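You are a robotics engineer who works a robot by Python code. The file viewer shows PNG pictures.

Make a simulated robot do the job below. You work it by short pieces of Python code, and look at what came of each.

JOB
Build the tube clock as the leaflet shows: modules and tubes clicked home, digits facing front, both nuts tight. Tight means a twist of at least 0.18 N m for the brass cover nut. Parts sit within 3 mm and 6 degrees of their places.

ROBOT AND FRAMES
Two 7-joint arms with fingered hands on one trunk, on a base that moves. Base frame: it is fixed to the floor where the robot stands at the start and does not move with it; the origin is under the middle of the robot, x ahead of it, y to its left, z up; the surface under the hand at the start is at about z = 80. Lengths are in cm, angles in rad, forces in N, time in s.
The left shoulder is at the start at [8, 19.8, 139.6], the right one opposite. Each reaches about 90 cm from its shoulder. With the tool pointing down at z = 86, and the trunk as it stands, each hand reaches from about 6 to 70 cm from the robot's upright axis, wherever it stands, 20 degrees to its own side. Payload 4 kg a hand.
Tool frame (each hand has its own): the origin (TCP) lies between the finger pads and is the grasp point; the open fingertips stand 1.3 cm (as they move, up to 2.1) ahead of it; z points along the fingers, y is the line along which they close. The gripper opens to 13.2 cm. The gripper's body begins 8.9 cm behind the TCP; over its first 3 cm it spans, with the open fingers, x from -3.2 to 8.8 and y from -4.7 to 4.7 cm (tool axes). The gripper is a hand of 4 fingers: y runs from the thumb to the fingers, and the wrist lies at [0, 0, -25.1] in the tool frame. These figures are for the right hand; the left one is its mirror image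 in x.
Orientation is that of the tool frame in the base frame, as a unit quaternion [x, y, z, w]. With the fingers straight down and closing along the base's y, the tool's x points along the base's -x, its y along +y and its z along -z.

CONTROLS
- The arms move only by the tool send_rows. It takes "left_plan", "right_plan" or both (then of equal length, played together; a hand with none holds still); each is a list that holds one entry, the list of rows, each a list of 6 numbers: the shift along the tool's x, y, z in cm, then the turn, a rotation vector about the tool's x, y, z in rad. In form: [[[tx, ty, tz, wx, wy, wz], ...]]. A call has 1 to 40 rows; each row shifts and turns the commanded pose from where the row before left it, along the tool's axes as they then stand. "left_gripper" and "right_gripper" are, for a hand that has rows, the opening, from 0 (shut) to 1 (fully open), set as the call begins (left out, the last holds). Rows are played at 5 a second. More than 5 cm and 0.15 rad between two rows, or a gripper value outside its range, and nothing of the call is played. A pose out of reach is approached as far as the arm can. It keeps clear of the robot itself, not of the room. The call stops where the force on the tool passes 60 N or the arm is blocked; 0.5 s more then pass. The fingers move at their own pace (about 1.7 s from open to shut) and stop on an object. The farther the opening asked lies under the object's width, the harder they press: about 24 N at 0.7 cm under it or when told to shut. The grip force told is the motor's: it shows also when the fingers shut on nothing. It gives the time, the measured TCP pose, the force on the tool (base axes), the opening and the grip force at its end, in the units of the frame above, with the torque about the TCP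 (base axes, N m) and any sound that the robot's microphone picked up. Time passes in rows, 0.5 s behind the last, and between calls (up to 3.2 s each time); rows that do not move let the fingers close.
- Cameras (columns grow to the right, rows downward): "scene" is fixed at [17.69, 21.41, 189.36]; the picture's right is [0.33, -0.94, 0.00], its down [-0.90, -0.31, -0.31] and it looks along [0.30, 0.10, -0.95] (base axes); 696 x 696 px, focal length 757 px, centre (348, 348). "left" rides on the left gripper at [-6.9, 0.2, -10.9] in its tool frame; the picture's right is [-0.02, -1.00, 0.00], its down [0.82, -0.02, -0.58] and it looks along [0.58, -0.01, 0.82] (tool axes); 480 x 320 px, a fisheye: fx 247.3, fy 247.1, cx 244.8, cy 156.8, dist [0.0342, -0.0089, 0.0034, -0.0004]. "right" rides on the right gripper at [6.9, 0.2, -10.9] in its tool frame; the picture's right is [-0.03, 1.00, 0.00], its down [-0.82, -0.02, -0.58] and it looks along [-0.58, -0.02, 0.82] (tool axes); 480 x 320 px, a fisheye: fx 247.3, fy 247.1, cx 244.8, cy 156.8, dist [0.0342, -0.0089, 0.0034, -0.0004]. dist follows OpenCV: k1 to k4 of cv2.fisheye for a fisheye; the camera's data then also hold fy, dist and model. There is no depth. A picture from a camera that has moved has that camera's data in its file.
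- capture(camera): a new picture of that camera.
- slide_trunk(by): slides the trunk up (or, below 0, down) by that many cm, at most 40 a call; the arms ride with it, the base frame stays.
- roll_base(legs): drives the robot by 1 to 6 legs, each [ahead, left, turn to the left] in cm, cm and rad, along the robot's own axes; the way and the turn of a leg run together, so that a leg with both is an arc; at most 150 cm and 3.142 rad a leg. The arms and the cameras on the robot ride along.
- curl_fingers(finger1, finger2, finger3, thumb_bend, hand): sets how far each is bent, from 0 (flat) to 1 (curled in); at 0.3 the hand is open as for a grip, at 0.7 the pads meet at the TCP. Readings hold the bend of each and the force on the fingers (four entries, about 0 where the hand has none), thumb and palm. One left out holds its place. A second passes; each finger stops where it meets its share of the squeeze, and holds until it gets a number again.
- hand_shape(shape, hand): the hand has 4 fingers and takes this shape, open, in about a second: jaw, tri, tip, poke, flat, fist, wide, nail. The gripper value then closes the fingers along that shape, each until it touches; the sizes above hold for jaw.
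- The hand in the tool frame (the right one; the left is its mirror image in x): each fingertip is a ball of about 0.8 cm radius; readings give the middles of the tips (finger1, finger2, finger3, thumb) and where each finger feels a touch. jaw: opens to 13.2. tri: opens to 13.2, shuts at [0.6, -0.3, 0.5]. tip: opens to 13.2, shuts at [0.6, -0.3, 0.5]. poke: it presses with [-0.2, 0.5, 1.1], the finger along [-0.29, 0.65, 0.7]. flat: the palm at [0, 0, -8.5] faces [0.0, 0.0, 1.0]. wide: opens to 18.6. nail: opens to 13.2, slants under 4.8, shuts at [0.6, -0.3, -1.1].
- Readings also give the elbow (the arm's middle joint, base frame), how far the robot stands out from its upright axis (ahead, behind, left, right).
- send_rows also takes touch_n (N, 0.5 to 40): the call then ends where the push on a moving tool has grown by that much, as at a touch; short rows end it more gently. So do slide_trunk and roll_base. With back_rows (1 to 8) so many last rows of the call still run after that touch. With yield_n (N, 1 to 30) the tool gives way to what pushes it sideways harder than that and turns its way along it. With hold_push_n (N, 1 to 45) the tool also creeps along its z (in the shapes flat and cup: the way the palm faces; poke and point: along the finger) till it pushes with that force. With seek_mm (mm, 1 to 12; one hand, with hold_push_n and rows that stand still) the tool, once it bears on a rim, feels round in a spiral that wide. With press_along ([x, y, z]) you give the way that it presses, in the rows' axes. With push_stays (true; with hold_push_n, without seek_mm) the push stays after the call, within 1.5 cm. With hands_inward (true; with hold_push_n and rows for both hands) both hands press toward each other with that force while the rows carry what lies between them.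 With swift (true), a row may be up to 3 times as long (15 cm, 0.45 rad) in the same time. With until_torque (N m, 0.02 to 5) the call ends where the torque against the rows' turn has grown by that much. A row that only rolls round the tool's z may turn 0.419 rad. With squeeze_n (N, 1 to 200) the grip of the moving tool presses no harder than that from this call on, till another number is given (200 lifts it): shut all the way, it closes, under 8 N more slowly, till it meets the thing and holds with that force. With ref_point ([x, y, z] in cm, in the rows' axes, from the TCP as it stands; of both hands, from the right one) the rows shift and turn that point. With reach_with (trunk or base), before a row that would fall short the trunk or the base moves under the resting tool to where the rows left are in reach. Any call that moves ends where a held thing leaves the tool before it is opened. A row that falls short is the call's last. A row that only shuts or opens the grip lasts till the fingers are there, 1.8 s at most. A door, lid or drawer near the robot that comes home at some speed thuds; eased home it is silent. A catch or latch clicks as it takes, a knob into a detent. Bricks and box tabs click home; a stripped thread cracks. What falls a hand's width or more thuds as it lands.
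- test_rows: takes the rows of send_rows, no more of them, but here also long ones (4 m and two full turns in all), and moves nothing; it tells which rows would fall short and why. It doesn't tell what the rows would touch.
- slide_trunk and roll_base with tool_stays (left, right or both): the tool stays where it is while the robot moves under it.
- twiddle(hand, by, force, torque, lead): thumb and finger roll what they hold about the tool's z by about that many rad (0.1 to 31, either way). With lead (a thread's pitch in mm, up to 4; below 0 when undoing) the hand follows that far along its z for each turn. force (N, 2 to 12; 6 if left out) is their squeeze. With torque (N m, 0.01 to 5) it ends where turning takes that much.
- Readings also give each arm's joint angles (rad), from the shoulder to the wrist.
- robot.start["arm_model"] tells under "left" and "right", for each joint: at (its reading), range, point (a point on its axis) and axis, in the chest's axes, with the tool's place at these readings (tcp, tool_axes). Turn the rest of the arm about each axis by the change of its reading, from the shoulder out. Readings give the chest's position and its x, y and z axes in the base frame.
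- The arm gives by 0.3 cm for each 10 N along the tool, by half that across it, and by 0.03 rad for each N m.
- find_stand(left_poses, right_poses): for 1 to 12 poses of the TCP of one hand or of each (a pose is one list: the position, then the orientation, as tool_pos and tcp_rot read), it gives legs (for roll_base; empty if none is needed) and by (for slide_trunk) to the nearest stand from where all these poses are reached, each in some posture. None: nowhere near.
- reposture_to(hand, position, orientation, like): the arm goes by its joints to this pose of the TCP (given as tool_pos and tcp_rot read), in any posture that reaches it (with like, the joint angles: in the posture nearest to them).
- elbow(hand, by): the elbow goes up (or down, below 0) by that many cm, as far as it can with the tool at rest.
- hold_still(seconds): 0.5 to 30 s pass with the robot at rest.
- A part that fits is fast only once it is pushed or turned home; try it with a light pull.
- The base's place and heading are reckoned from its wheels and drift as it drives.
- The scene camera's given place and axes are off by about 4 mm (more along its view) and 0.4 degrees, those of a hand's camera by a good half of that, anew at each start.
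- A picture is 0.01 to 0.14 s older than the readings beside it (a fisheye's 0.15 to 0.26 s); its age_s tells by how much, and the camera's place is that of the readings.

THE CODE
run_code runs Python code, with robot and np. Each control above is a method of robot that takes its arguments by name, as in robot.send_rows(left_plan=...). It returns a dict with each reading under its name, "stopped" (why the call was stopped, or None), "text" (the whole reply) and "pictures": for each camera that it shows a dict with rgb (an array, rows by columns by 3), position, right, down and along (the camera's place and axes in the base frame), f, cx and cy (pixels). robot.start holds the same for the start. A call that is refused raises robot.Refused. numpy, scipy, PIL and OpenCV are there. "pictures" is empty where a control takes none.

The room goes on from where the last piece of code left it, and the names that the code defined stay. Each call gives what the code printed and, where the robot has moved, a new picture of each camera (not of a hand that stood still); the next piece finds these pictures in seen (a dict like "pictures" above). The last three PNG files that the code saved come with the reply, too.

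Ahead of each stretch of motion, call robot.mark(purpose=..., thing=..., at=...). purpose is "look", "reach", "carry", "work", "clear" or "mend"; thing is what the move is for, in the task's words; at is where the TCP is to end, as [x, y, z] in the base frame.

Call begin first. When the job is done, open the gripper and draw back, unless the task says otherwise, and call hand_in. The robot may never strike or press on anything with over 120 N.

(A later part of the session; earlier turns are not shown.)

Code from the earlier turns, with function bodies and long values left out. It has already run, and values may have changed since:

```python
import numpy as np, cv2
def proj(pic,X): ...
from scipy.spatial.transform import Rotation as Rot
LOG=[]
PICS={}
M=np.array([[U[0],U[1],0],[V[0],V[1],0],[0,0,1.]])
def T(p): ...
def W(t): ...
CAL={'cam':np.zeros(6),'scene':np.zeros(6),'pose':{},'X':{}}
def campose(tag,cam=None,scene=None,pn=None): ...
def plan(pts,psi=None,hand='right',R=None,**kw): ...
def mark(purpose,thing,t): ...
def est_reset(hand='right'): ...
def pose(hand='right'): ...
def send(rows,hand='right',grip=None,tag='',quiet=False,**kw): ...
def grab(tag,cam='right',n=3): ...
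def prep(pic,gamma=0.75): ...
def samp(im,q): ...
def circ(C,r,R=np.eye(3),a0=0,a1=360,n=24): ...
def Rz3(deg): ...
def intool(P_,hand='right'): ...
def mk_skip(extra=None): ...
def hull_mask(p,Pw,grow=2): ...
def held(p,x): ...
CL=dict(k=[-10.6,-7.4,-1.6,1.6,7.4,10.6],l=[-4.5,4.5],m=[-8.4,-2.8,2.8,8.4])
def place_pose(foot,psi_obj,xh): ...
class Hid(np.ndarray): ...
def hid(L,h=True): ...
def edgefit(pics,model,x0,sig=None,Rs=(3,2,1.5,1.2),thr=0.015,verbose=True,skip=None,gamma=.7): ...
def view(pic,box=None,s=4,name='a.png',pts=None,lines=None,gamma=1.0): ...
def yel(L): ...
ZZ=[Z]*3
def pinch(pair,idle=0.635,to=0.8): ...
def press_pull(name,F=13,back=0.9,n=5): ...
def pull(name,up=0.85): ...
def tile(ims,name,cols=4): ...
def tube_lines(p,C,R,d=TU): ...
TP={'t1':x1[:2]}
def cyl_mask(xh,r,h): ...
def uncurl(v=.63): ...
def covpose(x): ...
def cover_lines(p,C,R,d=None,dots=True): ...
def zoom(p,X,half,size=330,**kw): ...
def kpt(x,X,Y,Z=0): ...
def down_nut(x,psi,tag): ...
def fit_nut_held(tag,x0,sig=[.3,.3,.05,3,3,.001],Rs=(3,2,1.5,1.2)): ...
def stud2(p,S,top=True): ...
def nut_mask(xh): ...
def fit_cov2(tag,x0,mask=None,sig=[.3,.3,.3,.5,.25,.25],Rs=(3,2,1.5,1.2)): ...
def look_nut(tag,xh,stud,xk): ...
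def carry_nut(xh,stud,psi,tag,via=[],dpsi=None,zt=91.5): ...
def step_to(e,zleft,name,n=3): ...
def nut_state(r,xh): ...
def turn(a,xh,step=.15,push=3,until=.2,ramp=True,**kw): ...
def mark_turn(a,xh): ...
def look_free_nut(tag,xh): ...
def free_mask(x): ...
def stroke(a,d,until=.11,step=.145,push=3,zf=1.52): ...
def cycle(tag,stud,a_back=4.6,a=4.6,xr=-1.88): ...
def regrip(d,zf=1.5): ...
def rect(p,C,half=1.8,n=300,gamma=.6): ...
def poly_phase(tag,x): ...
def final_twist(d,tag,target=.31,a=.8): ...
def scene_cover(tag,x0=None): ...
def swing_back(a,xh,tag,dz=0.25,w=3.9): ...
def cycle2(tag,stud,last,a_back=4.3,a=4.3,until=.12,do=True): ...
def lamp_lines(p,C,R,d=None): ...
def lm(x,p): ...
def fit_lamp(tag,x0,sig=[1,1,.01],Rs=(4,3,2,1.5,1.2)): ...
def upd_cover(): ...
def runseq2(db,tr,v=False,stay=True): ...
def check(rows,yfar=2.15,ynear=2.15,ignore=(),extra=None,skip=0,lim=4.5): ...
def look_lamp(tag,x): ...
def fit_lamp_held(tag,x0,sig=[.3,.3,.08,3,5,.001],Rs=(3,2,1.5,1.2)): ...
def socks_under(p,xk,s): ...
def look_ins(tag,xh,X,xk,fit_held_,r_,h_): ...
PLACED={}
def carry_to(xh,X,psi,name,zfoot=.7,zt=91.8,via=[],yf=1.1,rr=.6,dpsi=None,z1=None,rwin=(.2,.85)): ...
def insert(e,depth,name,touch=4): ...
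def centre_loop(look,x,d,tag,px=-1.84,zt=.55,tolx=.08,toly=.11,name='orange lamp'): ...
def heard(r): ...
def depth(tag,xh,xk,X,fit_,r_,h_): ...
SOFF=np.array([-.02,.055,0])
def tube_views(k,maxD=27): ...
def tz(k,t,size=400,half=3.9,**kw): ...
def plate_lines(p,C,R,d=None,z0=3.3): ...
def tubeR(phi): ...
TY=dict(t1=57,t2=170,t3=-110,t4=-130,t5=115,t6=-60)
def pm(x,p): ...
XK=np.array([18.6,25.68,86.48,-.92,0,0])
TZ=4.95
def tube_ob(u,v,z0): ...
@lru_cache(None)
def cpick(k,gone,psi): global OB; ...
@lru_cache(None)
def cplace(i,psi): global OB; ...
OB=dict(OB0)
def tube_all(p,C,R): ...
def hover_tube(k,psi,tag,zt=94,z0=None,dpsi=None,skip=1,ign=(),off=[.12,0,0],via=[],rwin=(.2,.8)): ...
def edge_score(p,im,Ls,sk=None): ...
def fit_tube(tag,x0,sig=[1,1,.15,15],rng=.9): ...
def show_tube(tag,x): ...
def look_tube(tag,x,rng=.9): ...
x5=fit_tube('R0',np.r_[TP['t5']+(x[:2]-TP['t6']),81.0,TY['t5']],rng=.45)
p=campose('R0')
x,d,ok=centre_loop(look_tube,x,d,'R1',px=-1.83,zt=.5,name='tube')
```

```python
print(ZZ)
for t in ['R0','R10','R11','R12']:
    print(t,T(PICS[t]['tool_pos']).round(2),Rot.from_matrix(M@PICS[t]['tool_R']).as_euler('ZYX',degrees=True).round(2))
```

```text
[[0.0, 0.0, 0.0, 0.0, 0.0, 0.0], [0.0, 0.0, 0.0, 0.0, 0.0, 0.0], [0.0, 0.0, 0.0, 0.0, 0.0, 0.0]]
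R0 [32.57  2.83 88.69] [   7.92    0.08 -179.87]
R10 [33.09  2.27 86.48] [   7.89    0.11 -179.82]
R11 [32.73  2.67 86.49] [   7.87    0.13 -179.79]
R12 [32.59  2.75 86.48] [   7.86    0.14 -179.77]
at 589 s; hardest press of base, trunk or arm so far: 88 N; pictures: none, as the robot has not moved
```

```python
for t,r in LOG[-7:]:
    print(t,r.get('time'),T(r['right_tool_pos']).round(2),r['stopped'],np.round(r['right_joints'],3) if 'right_joints' in r else [k for k in r if 'joint' in k]);
print(LOG[-4][1]['text'][:1500])
```

```text
None [24.82 23.44 88.59] None ['left_joint angles', 'right_joint angles', "right joints allow a turn about the tool's z of"]
 None [24.75 23.48 88.72] None ['left_joint angles', 'right_joint angles', "right joints allow a turn about the tool's z of"]
 None [24.86 23.58 88.84] None ['left_joint angles', 'right_joint angles']
 None [32.6   2.86 88.74] None ['left_joint angles', 'right_joint angles', "right joints allow a turn about the tool's z of"]
 None [33.16  2.16 86.57] None ['left_joint angles', 'right_joint angles', "right joints allow a turn about the tool's z of"]
 None [32.73  2.63 86.52] None ['left_joint angles', 'right_joint angles', "right joints allow a turn about the tool's z of"]
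 None [32.57  2.77 86.46] None ['left_joint angles', 'right_joint angles', "right joints allow a turn about the tool's z of"]
clock: 586.0
left_tool_pos: [8.82, 107.67, 97.88]
left_tcp_rot: [-0.156, 0.988, 0.0, -0.001]
left_wrist_force: [0.3, 0.5, -0.1]
left_mean force: [0.11, -0.07, -0.02]
left_torque: [0.01, 0.01, 0.02]
left_width: 13.18
left_gripper_force: 0.0
left_shape: jaw
left_bend: [0.3, 0.3, 0.3, 0.3]
left_finger forces: [0.2, 0.1, 0.0, 0.1, 0.0, 0.1]
left_fingertips: [[-1.77, 7.34, 0.5], [1.69, 7.44, 0.45], [1.86, -7.34, 0.52], [-1.73, -7.47, 0.43]]
left_joint angles: [0.611, -0.67, 1.518, 1.162, 1.145, -2.697, 2.105]
left_elbow: [-8.75, 84.57, 113.52]
right_tool_pos: [38.49, 40.88, 88.74]
right_tcp_rot: [0.846, -0.533, 0.0, -0.003]
right_wrist_force: [-0.1, 0.5, 1.0]
right_mean force: [-0.24, -0.17, -0.44]
right_torque: [-0.01, -0.03, 0.02]
right_width: 3.4
right_gripper_force: 0.1
right_shape: fingers
right_bend: [0.6, 0.6, 0.6, 0.6]
right_finger forces: [0.0, 0.0, 0.0, 0.0, 0.1, 0.1]
right_fingertips: [[1.83, 2.4, 0.48], [-1.87, 2.41, 0.5], [-1.83, -2.55, 0.5], [1.78, -2.53, 0.49]]
right_joint angles: [0.377, -0.363, 1.031, 1.203, 2.25, 2.381, -1.403]
right_elbow: [7.89, 42.75, 108.52]
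right joints allow a turn about the tool's z of: [4.712, -1.745]
trunk travel left (down, up): [-75.9, 8.1]
robot x, y, heading: [-12.88, 59.25, 0.317]
stands out: [49.8, 27.5, 47.4, 43.1]
chest position: [-12.87, 59.5, 134.98]
chest axes: [[0.9508, 0.3097, -0.0012], [-0.3098, 0.9508, -0.0001], [0.0011, 0.0005, 1.0]]
hardest press of base, trunk or arm so far: 88 N
stops so far: 3
at 589 s; hardest press of base, trunk or arm so far: 88 N; pictures: none, as the robot has not moved
```

```python
print(list(CAL['pose'].keys()), CAL['pose'].get('R0'))
def fit_tube_held(tag,x0,sig=[.3,.3,.1,3,5,8],Rs=(2,1.5,1.2)):
    # x = foot in tool (3), tilt (2), yaw of the digit from tool x seen from above
    p=campose(tag,pn=np.zeros(6))
    def m(x,pp):
        C,R=held(pp,[*x[:5],0]);return tube_all(pp,C,R@Rz3(x[5]))
    return edgefit([p],m,x0,sig=sig,Rs=Rs,skip=mk_skip()),m
mark('reach','tube',T(pose()[0]))
ok=pinch('far',.655);print(ok)
grab('tA0');xh0=np.r_[intool(x[:3]),0,0,x[3]-7.86];print(xh0)
xh,m=fit_tube_held('tA0',xh0);p=campose('tA0')
tile([view(p,(200,70,280,210),6,None,gamma=.7),view(p,(200,70,280,210),6,None,lines=m(xh,p),gamma=.7)],'b.png',2)
```

```text
['R0', 'R1', 'R2', 'A1', 'A2'] [-0.38647671 -0.60466964 -0.00698833  0.00084459 -0.00005959 -0.01650789]
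pinch ff [0.0, 7.4, 7.4, 0.1, 0.0, 0.0] tips [[1.81, 1.73, 0.48], [-1.81, 1.32, 0.25], [-1.68, -1.44, 0.26], [1.75, -1.68, 0.56]] touch [None, [-1.89, 0.89, 0.3], [-1.91, -0.87, 0.23], None] F [-0.7 -0.1  0. ] None
True
[ -1.88080503  -0.01245473   5.47264103   0.           0.
 -70.6668672 ]
fit [ -1.96  -0.07   5.44   0.17  -0.57 -69.8 ] n 79 / 150 med 0.28
at 590 s; hardest press of base, trunk or arm so far: 88 N; pictures: scene, right, b.png
```

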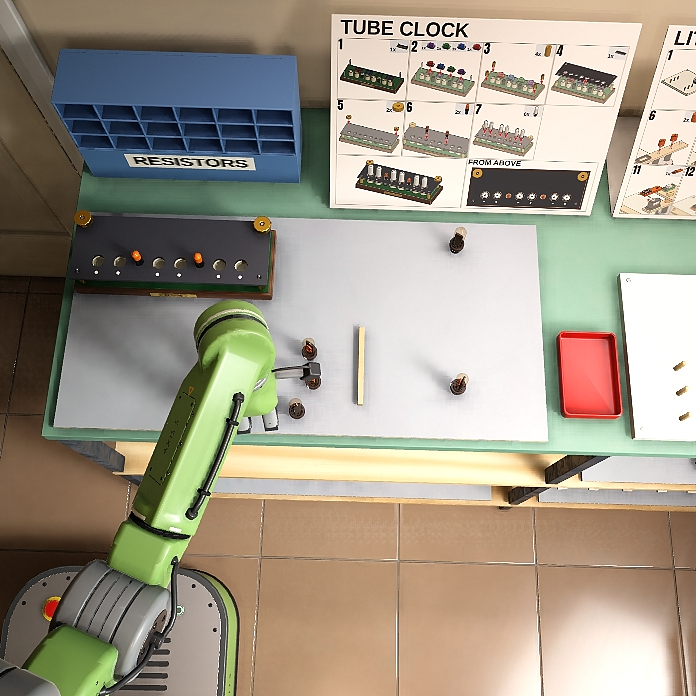

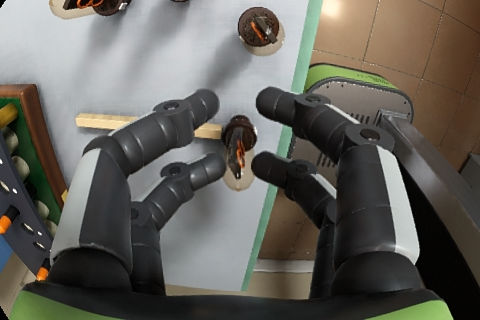

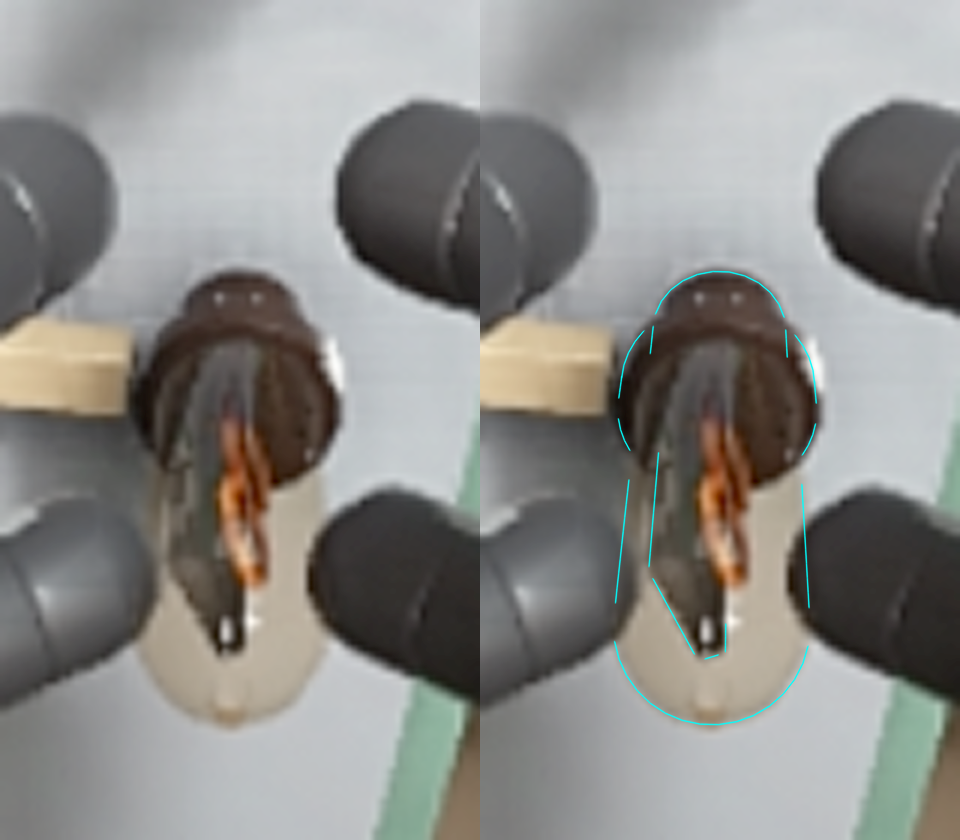

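```python
for k in ['R0','R1','R2']:pass
OB.pop('t6',None);print(CL['k'])
AZ=-90+XK[3];psi=AZ-xh[5];print(psi)
ok=carry_to(xh,CL['k'][0],psi,'tube',zfoot=.7,zt=94.0,yf=1.45,rr=1.1)
if ok:
    xh,xk,e=look_ins('tA1',xh,CL['k'][0],XK,fit_tube_held,1.15,6.9);print(xh.round(2),xk.round(2))
```

```text
[-10.6, -7.4, -1.6, 1.6, 7.4, 10.6]
-21.122147631709893
rows 17 clearance (-0.02, 'stick1', 0) inward 2.3 j2 min -0.4 j4 min 0.81 j6 max 2.59 j7 -1.52 -0.27 | every row is in reach
at 590 s; hardest press of base, trunk or arm so far: 88 N; pictures: scene
```

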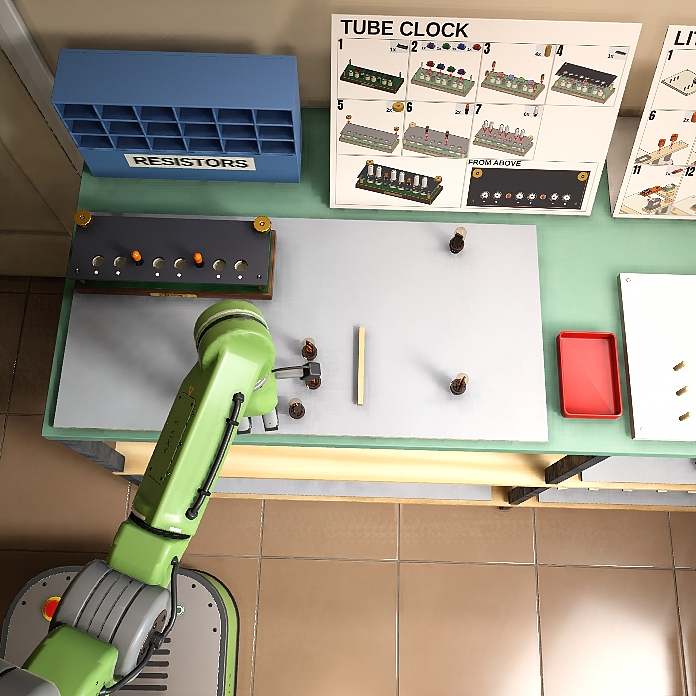

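```python
def carry_tube(xh,X,psi,zfoot=.7,zt=94.2,via=[],dpsi=None,z1=None,rwin=(.2,.85),skip=1,dry=False):
    h,_=place_pose(kpt(XK,X,-2.21,zfoot),psi,list(xh[:5])+[0]);p0=T(pose()[0])
    rows=plan([[p0[0],p0[1],zt]]+via+[[h[0],h[1],z1 or max(zt,h[2]+.5)],h],psi=psi,dpsi=dpsi,rwin=rwin,rad=2.5,v1=.4)+ZZ
    ex=[[xh[0],xh[1],xh[2]-k,r] for k,r in((.7,.9),(1.65,1.15),(3,.92),(4.3,.92))]
    if not check(rows,1.45,1.75,extra=ex,skip=skip) or dry:return False
    mark('carry','tube',h);r=send(rows);return not r['stopped']
ok=carry_tube(xh,CL['k'][0],psi,zt=94.0)
if ok:
    xh,xk,e=look_ins('tA1',xh,CL['k'][0],XK,fit_tube_held,1.15,6.9);print(xh.round(2),xk.round(2))
```

```text
rows 17 clearance (0.5, 'cover', 13) inward 2.3 j2 min -0.4 j4 min 0.81 j6 max 2.59 j7 -1.52 -0.27 | every row is in reach
t=593.7 uvz=[ 9.91 22.87 92.55] psi=-21.0 tilt=[ 0.1  -0.21] F=[-0.2 -0.4 -0.9] Tq=[0. 0. 0.] w=1.82 g=7.2 ff=[0.0, 7.3, 7.3, 0.0, 0.0, 0.0] stop=None
   q [-0.157, 0.595, 0.391, 0.805, 2.335, 2.248, -0.278] elbow [ 14.8  -7.3 114.7] chest z 134.99
   >> right joints allow a turn about the tool's z of: [3.316, -2.793] | hardest press of base, trunk or arm so far: 88 N | stops so far: 3
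   meas-cmd [ 0.14 -0.   -0.07] [-0.21 -0.1   0.13]
fit [ -2.02  -0.13   5.44   0.53  -0.65 -67.51] n 73 / 150 med 0.21
fit [18.52 25.61 86.44 -0.9   0.03  0.01] n 70 / 386 med 0.18
foot - hole [0.07 0.15 0.72] lean [-0.8  0.3]
[ -2.02  -0.13   5.44   0.53  -0.65 -67.51] [18.52 25.61 86.44 -0.9   0.03  0.01]
at 594 s; hardest press of base, trunk or arm so far: 88 N; pictures: scene, right, a.png, b.png
```

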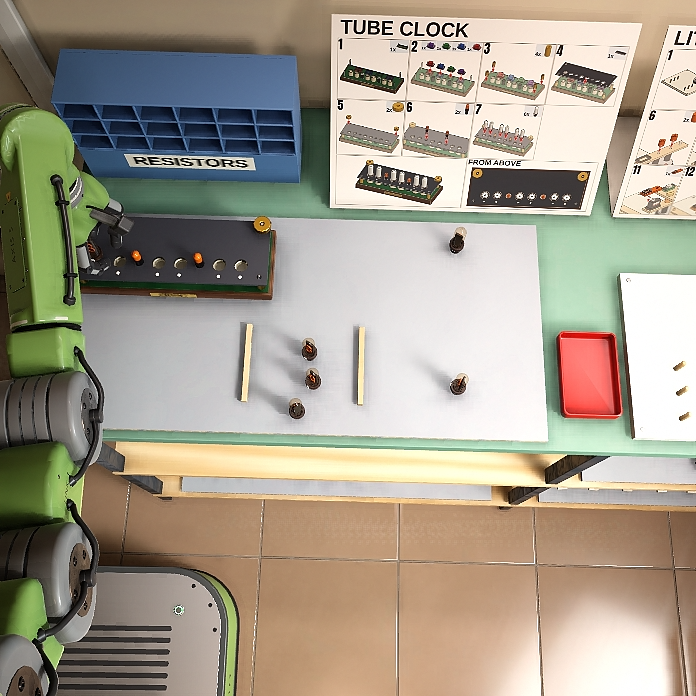

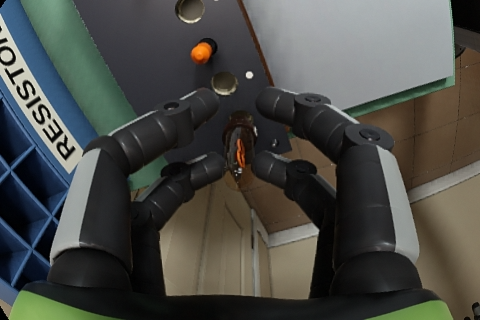

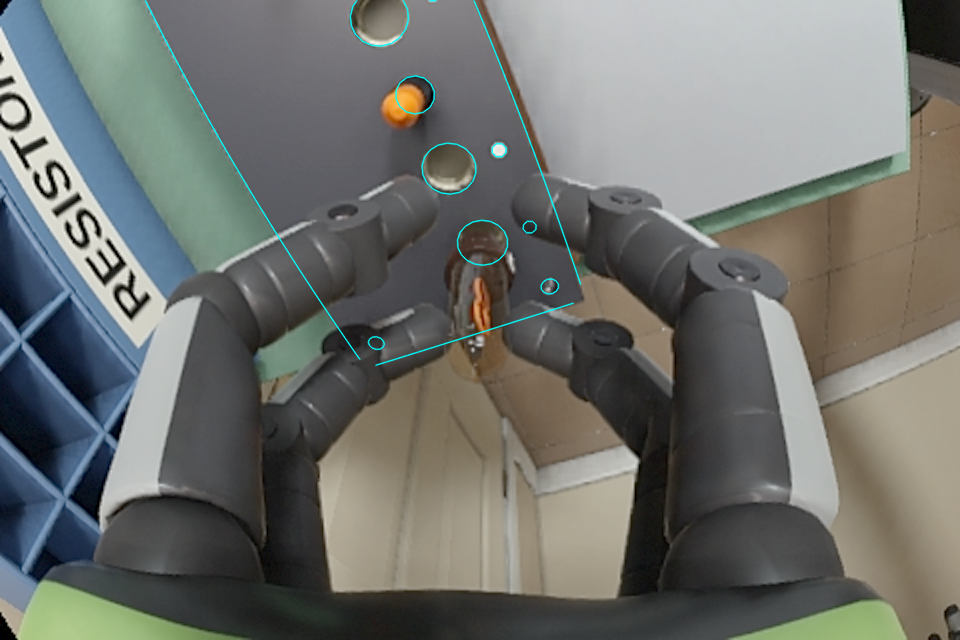

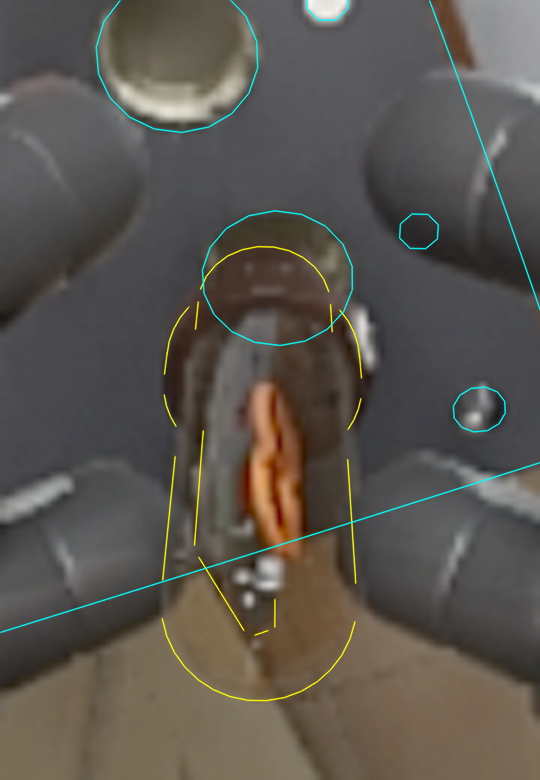

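```python
xh=np.array([-1.96,-0.07,5.44,0.17,-0.57,-69.8])
p0=campose('tA0');p1=campose('tA1')
_,m=fit_tube_held('tA0',xh)
tile([view(p0,(205,95,275,200),6,None,lines=m(xh,p0),gamma=.6),view(p1,(205,95,275,200),6,None,lines=m(xh,p1),gamma=.45),view(p1,(205,95,275,200),6,None,gamma=.45)],'b.png',3)
e=T(held(p1,[*xh[:5],0])[0])-kpt(xk,CL['k'][0],-2.21,0);print(e.round(2),SOFF)
```

```text
fit [ -1.95  -0.07   5.42   0.19  -0.42 -69.7 ] n 79 / 150 med 0.28
[0.11 0.07 0.73] [-0.02   0.055  0.   ]
at 594 s; hardest press of base, trunk or arm so far: 88 N; pictures: b.png
```

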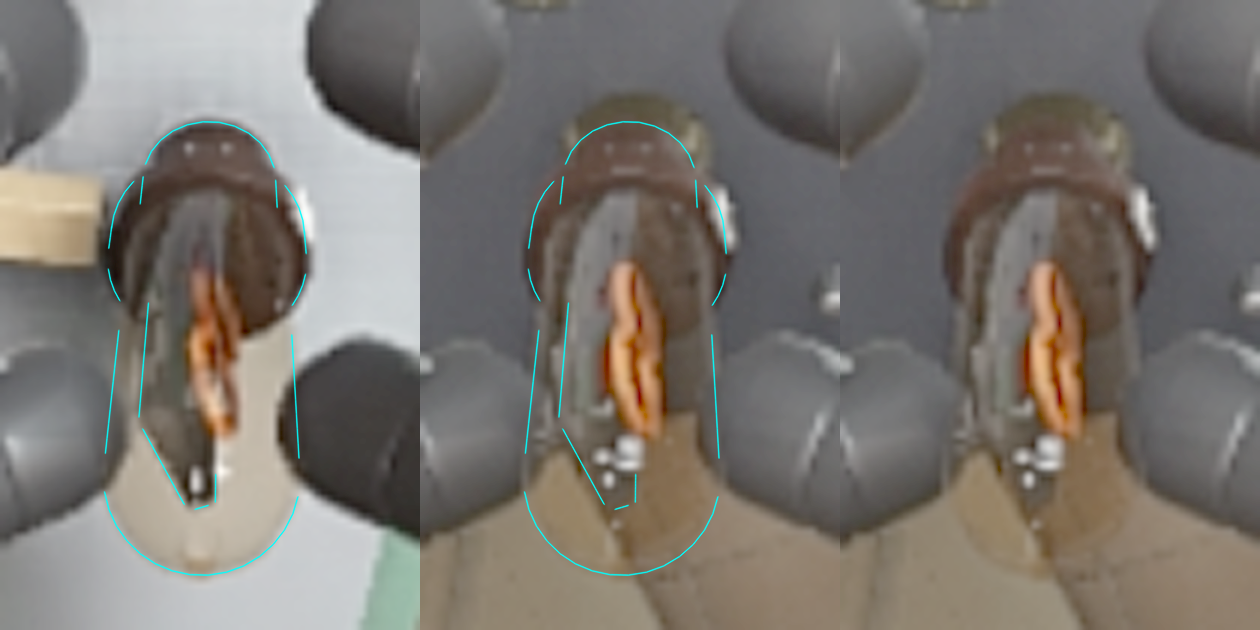

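```python
r=insert(e-SOFF,1.8,'tube')
grab('tA2');p=campose('tA2');view(p,(195,75,285,205),6,'b.png',gamma=.5,lines=yel(m(xh,p))+cover_lines(p,*covpose(xk)))
```

```text
t=596.7 uvz=[ 9.69 22.99 90.48] psi=-21.0 tilt=[0. 0.] F=[-0.3  2.1  1. ] Tq=[0.05 0.03 0.01] w=1.82 g=8.4 ff=[0.0, 7.1, 9.4, 0.1, 0.0, 0.0] stop=stopped in row 12 (right hand): the force on the tool changed by as much as was asked; the commanded pose now lies on the row's line, as far along as the tool got
   q [-0.161, 0.604, 0.337, 0.801, 2.388, 2.164, -0.223] elbow [ 14.9  -8.  114.2] chest z 134.98
   >> right joints allow a turn about the tool's z of: [3.142, -2.967] | heard: snap | hardest press of base, trunk or arm so far: 88 N | stops so far: 3 | stopped in row 12 (right hand): the force on the tool changed by as much as was asked; the commanded pose now lies on the row's line, as far along as the tool got
foot below cover top 1.4 [[1.81, 1.73, 0.48], [-1.86, 1.42, 0.27], [-1.68, -1.44, 0.26], [1.75, -1.68, 0.56]]
at 597 s; hardest press of base, trunk or arm so far: 88 N; pictures: scene, right, b.png
```

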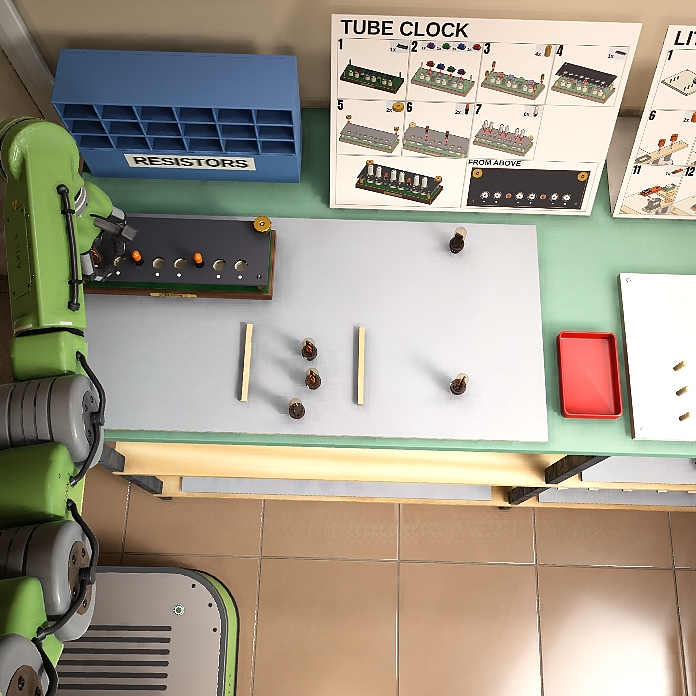

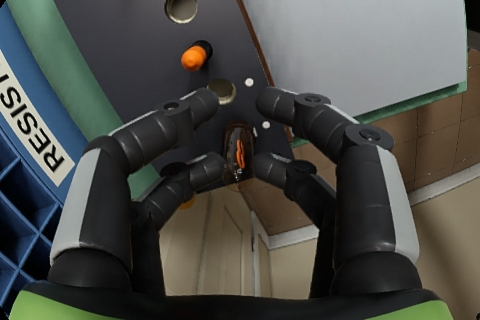

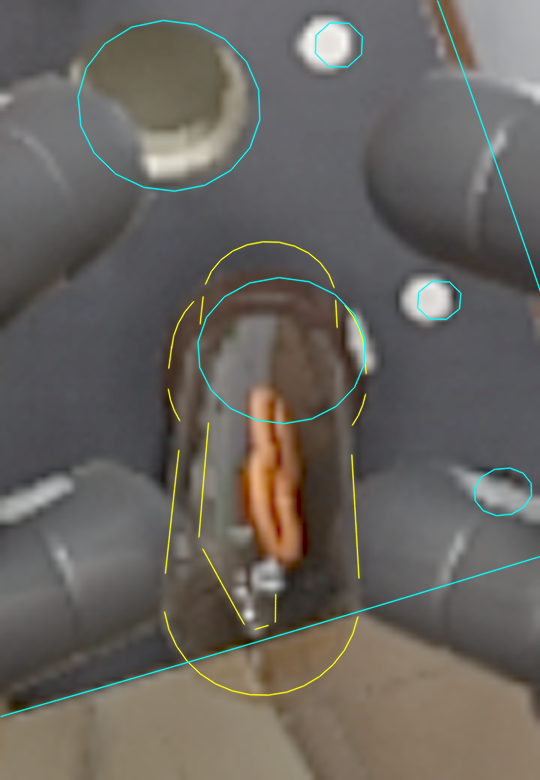

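```python
s=press_pull('tube',F=8,n=4);print(s)
f=pull('tube',0.7)
grab('tA3');p=campose('tA3');xk3=fit_cov2('tA3',xk,cyl_mask([*xh[:5],0],1.15,6.9));view(p,(195,75,285,205),6,'b.png',gamma=.5,lines=yel(m(xh,p))+cover_lines(p,*covpose(xk3)))
```

```text
t=597.7 uvz=[ 9.61 22.87 90.28] psi=-21.1 tilt=[-0.2   0.16] F=[2.6 1.5 8.1] Tq=[0.09 0.13 0.03] w=1.82 g=10.1 ff=[0.1, 8.6, 10.4, 0.0, 0.1, 0.0] stop=None
   q [-0.161, 0.607, 0.328, 0.801, 2.398, 2.152, -0.213] elbow [ 14.9  -7.5 113.9] chest z 135.02
   >> right joints allow a turn about the tool's z of: [3.142, -2.967] | hardest press of base, trunk or arm so far: 88 N | stops so far: 3
False
pull [ 2.1  2.5 -1.7] z [ 9.63 22.85 90.48] [0.0, 5.7, 9.5, 0.0, 0.1, 0.0] []
fit [18.58 25.63 86.42 -0.97  0.03  0.01] n 78 / 386 med 0.1
at 599 s; hardest press of base, trunk or arm so far: 88 N; pictures: scene, b.png
```

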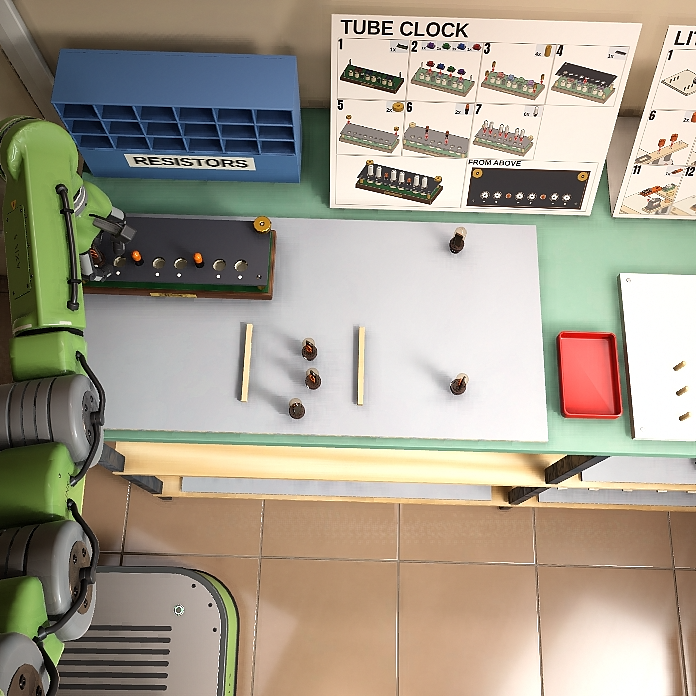

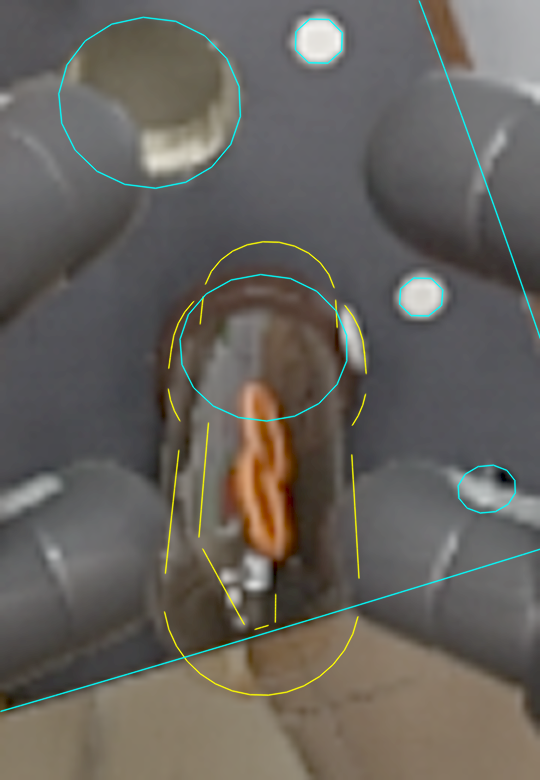

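```python
XK=np.array([18.58,25.65,86.45,-0.94,0,0]);TD=1.42
def fit_placed(tag,i,xk,show_=True):
    p=campose(tag);c=kpt(xk,CL['k'][i],-2.21,-TD)+SOFF;x0=np.r_[c,-90+xk[3]]
    def m(x,pp):
        L=tube_all(pp,W(x[:3]),tubeR(x[3]));return [hid(l) for l in L[:3]]+L[3:]
    x=edgefit([p],m,x0,sig=[.05,.05,.05,10],skip=mk_skip(),Rs=(1.5,1.2,1.2));print('placed',i,'digit off',(x[3]-x0[3]).round(1),'pos off',(x[:3]-c).round(2))
    if show_:
        q=proj(p,W(c+[0,0,3.5]));b=(int(q[0]-40),int(q[1]-65),int(q[0]+40),int(q[1]+65));C,R=W(x0[:3]),tubeR(x0[3])
        tile([view(p,b,6,None,gamma=.5),view(p,b,6,None,lines=m(x0,p),pts=[C+R@[1.15,0,1.7]],gamma=.5)],'a.png',2)
    return x
def release(i,tag):
    mark('clear','tube',T(pose()[0]));uncurl(.61);est_reset()
    c=kpt(XK,CL['k'][i],-2.21,0);OB['T%d'%i]=tube_ob(c[0],c[1],c[2]-TD);PLACED['T%d'%i]=(CL['k'][i],1.15,5.6)
    grab(tag);xk=fit_cov2(tag,XK,lambda pp:hull_mask(pp,np.vstack([circ(W(c),1.15),circ(W(c+[0,0,5.6]),1.15)]),3));return fit_placed(tag,i,xk)
release(0,'tA4')
```

```text
open [[1.76, 2.22, 0.44], [-1.85, 2.28, 0.53], [-1.75, -2.32, 0.47], [1.84, -2.17, 0.47]] [0.0, 0.0, 0.0, 0.0, 0.1, 0.0]
fit [18.61 25.64 86.53 -0.85  0.05  0.03] n 87 / 386 med 0.12
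fit [  7.98  23.68  85.12 -90.87] n 79 / 150 med 0.28
placed 0 digit off -0.0 pos off [0.03 0.04 0.01]
at 600 s; hardest press of base, trunk or arm so far: 88 N; pictures: scene, right, a.png
```

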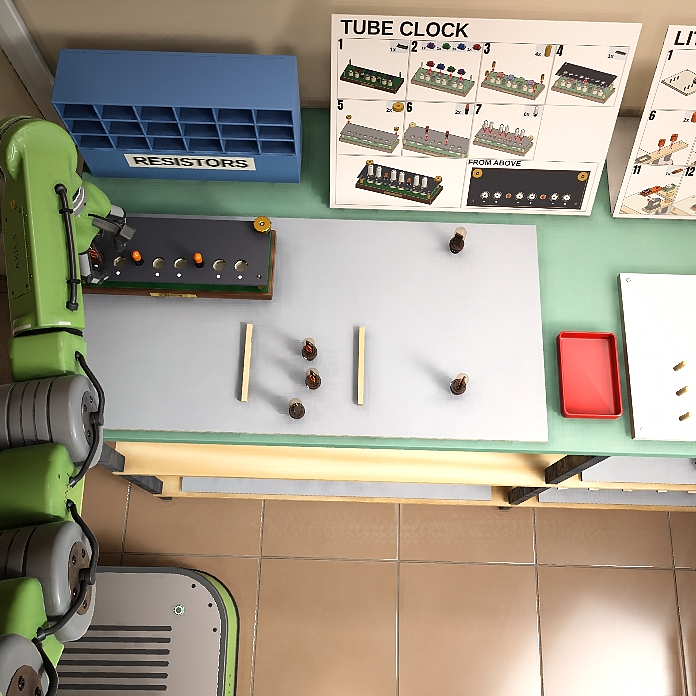

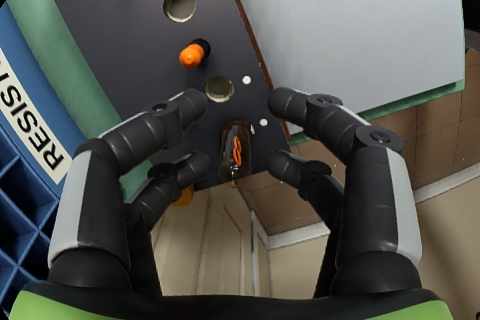

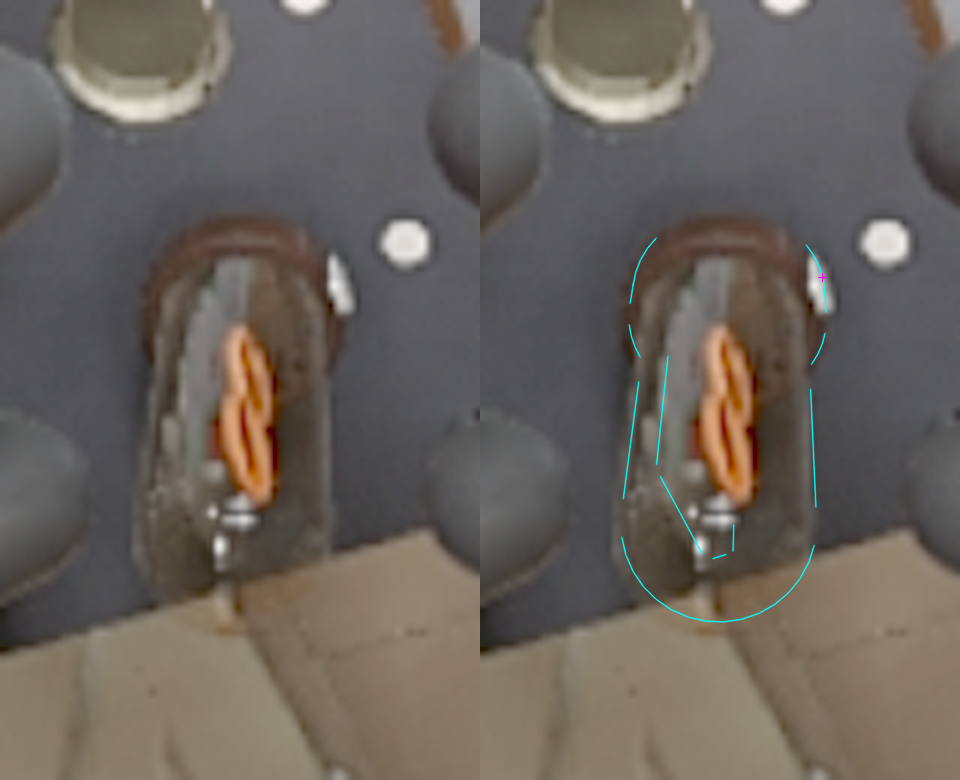

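```python
res=hover_tube('t5',-131,'tB0',zt=94.3,skip=1,off=[.1,-.08,0],rwin=(.25,.85))
if res:x,d=res;view(campose('tB0'),None,2,'a.png',gamma=.7)
```

```text
rows 26 clearance (0.69, 't5', 22) inward 2.0 j2 min -0.26 j4 min 0.8 j6 max 2.86 j7 -0.56 0.71 | every row is in reach
t=605.4 uvz=[36.88  0.89 88.39] psi=-131.1 tilt=[0. 0.] F=[-0.8 -1.2  0.7] Tq=[-0.01  0.01  0.01] w=2.99 g=0.1 ff=[0.1, 0.0, 0.0, 0.1, 0.1, 0.0] stop=None
   q [0.499, -0.093, 0.497, 1.58, 2.059, 2.623, 0.71] elbow [ 23.  -25.3 104.6] chest z 135.34
   >> right joints allow a turn about the tool's z of: [2.443, -4.014] | hardest press of base, trunk or arm so far: 88 N | stops so far: 3
   meas-cmd [ 0.17  0.01 -0.26] [-0.   -0.   -0.07]
fit [ 38.     2.23  81.09 133.9 ] n 124 / 150 med 0.22
glass in tool [-1.81 -0.03  2.5 ] digit az 133.9
at 605 s; hardest press of base, trunk or arm so far: 88 N; pictures: scene, right, b.png, a.png
```

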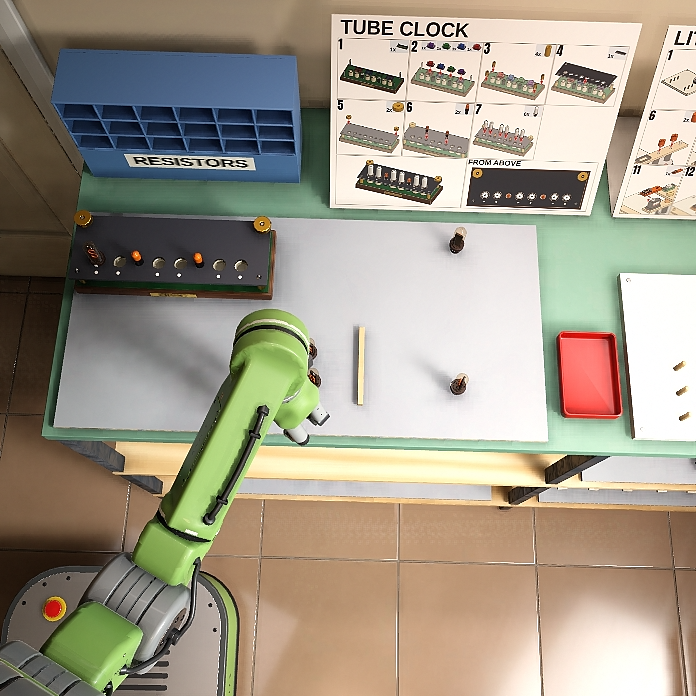

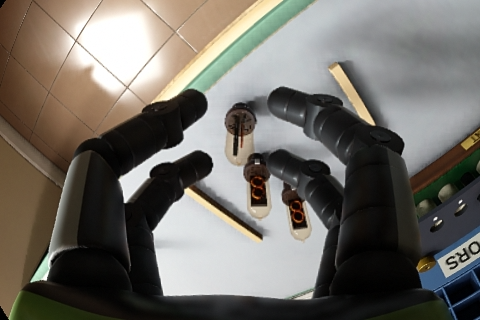

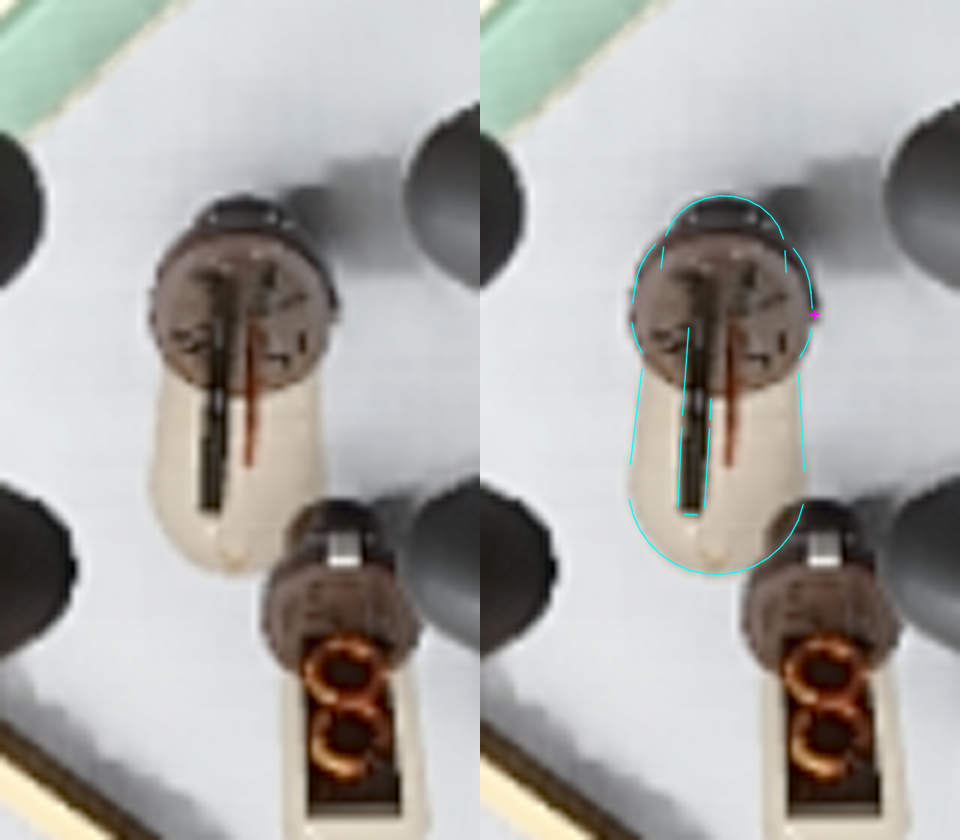

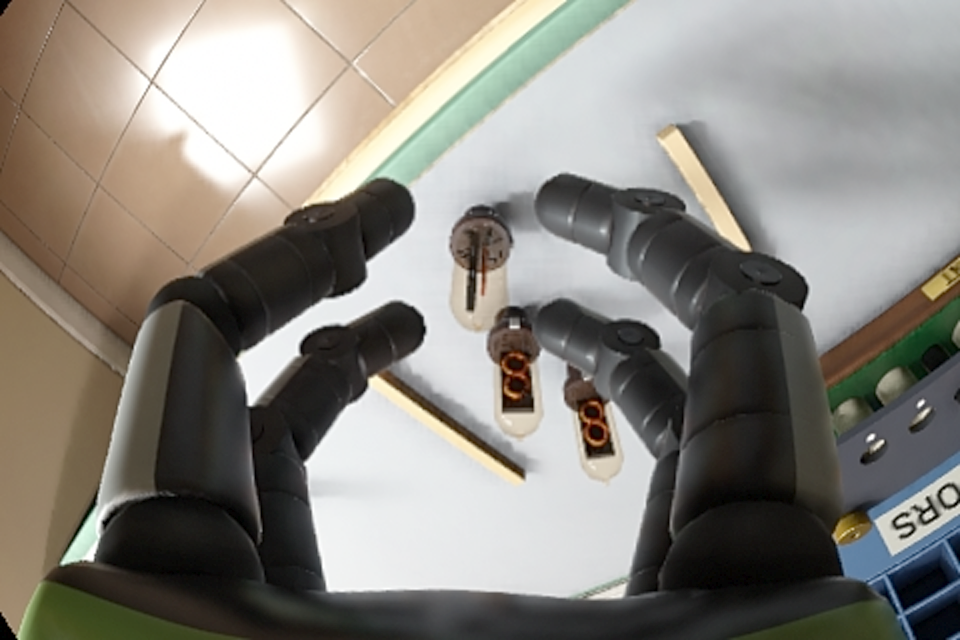

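```python
def get_psi():
    R=M@pose()[1];return np.degrees(np.arctan2(R[1,0],R[0,0]))
def take(k,x,d,tag):
    x,d,ok=centre_loop(look_tube,x,d,tag,px=-1.81,zt=.5,name='tube',tolx=.09,toly=.13);print(ok,d.round(2))
    if not ok:return x,None
    if not pinch('far',.655):return x,None
    OB.pop(k,None);yh=(x[3]-get_psi()+180)%360-180
    grab(tag+'h');xh0=np.r_[intool(x[:3]),0,0,yh];print('before',xh0.round(2))
    xh,m=fit_tube_held(tag+'h',xh0);p=campose(tag+'h')
    tile([view(p,(200,70,280,210),6,None,gamma=.7),view(p,(200,70,280,210),6,None,lines=m(xh,p),gamma=.7)],'b.png',2);return x,xh
x,xh=take('t5',x,d,'tB1')
```

```text
fit [ 38.04   2.17  81.06 133.18] n 110 / 150 med 0.26
glass in tool [-1.75 -0.11  0.53] digit az 133.2
True [-1.75 -0.11  0.53]
pinch ff [0.0, 7.3, 7.3, 0.0, 0.0, 0.1] tips [[1.85, 1.66, 0.47], [-1.82, 1.45, 0.18], [-1.83, -1.48, 0.27], [1.88, -1.61, 0.55]] touch [None, [-1.89, 0.93, 0.19], [-1.85, -0.81, 0.31], None] F [-0.2  0.7  0.6] None
before [ -1.75  -0.11   5.48   0.     0.   -95.78]
fit [ -1.87  -0.08   5.42   0.38  -0.25 -97.17] n 94 / 150 med 0.21
at 608 s; hardest press of base, trunk or arm so far: 88 N; pictures: scene, right, b.png
```

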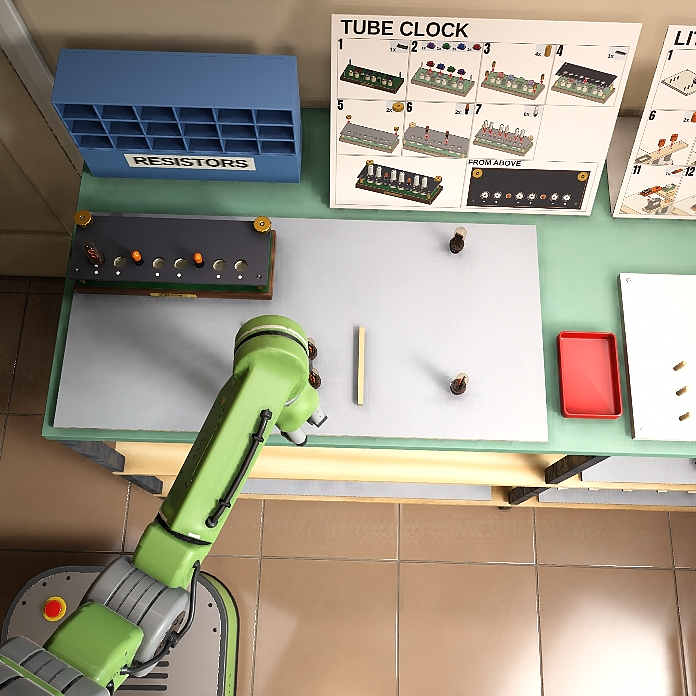

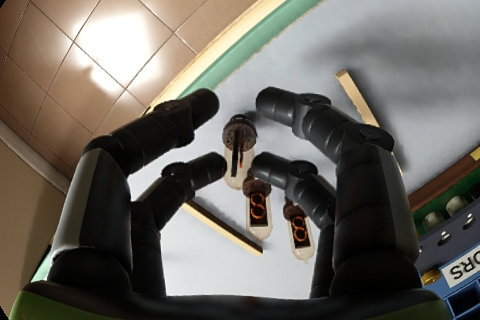

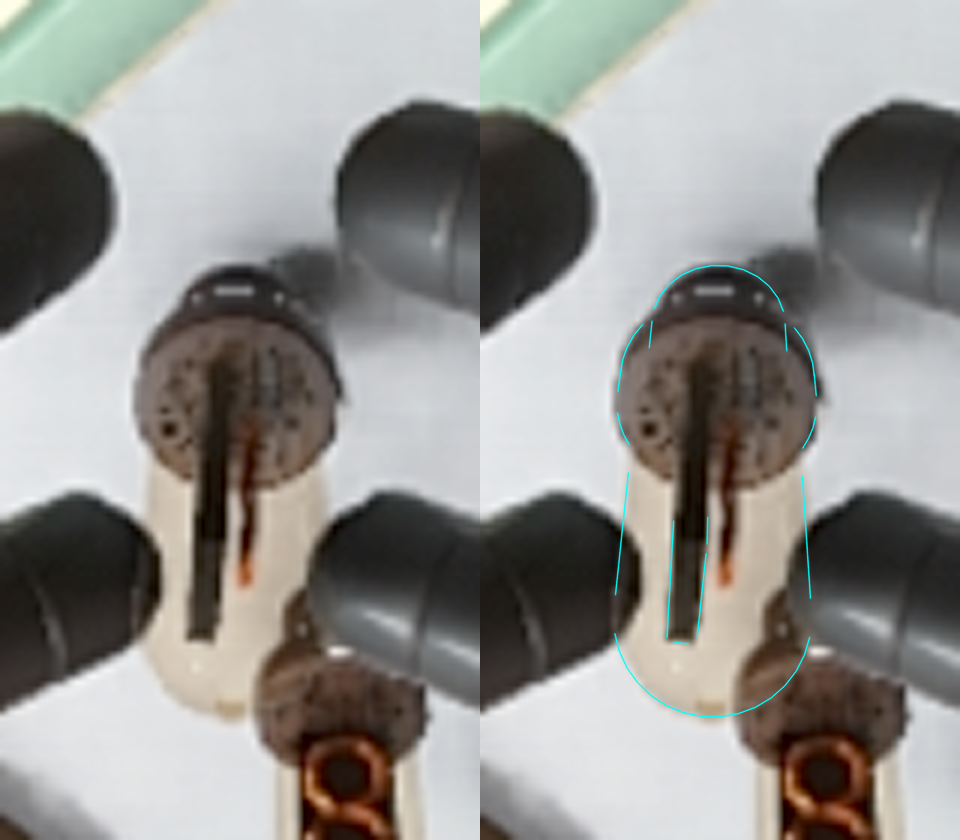

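```python
xh[5]=-96.5;psi=-90+XK[3]-xh[5]
def look_sock(tag,xh,i,xk):
    grab(tag);p=campose(tag);X=CL['k'][i];xh2,m=fit_tube_held(tag,xh,Rs=(1.5,1.2));mask=cyl_mask([*xh[:5],0],1.15,6.9)
    def msk(pp):
        o=mask(pp)
        for k,(c,rr,hh) in PLACED.items():o=o|hull_mask(pp,np.vstack([circ(W(kpt(xk,c,-2.21,0)),rr),circ(W(kpt(xk,c,-2.21,hh)),rr)]),3)
        return o
    xk=fit_cov2(tag,xk,msk,Rs=(5,3,2,1.5,1.2));C,R=held(p,[*xh[:5],0]);e=T(C)-kpt(xk,X,-2.21,0)
    print('foot - hole',e.round(2),'lean',np.degrees((M@R[:,2])[:2]).round(1),'in-hand change',(xh2-xh).round(2),'digit off',round(get_psi()+xh[5]+90-xk[3],1))
    view(p,None,2,'a.png',gamma=.6,lines=cover_lines(p,*covpose(xk)))
    b=(200,75,280,205);tile([view(p,b,6,None,gamma=.5),view(p,b,6,None,gamma=.5,lines=yel(m(xh,p))+cover_lines(p,*covpose(xk)))],'b.png',2)
    return xk,e
ok=carry_tube(xh,CL['k'][1],psi,zt=95.0,rwin=(.15,.85))
if ok:xk,e=look_sock('tB2',xh,1,XK)
```

```text
rows 28 clearance (0.47, 'cover', 24) inward 1.9 j2 min -0.25 j4 min 0.63 j6 max 2.86 j7 -0.88 0.79 | every row is in reach
t=613.5 uvz=[12.89 23.55 92.64] psi=5.7 tilt=[-0.16  0.02] F=[-0.4 -0.4 -0.7] Tq=[-0.03 -0.01  0.01] w=1.8 g=7.4 ff=[0.0, 7.2, 7.2, 0.0, 0.1, 0.0] stop=None
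   q [-0.099, 0.56, 0.51, 0.674, 2.391, 2.164, -0.747] elbow [ 16.2  -7.1 116.4] chest z 135.38
   >> right joints allow a turn about the tool's z of: [3.84, -2.443] | hardest press of base, trunk or arm so far: 88 N | stops so far: 3
   meas-cmd [-0.12 -0.11  0.07] [0.02 0.16 0.1 ]
fit [ -1.87  -0.04   5.41   0.53  -0.34 -97.84] n 82 / 150 med 0.24
fit [18.58 25.66 86.32 -0.95 -0.    0.  ] n 66 / 386 med 0.17
foot - hole [-0.04 -0.05  0.85] lean [-0.2 -0.4] in-hand change [-0.    0.04 -0.01  0.15 -0.1  -1.34] digit off 0.0
at 614 s; hardest press of base, trunk or arm so far: 88 N; pictures: scene, right, a.png, b.png
```

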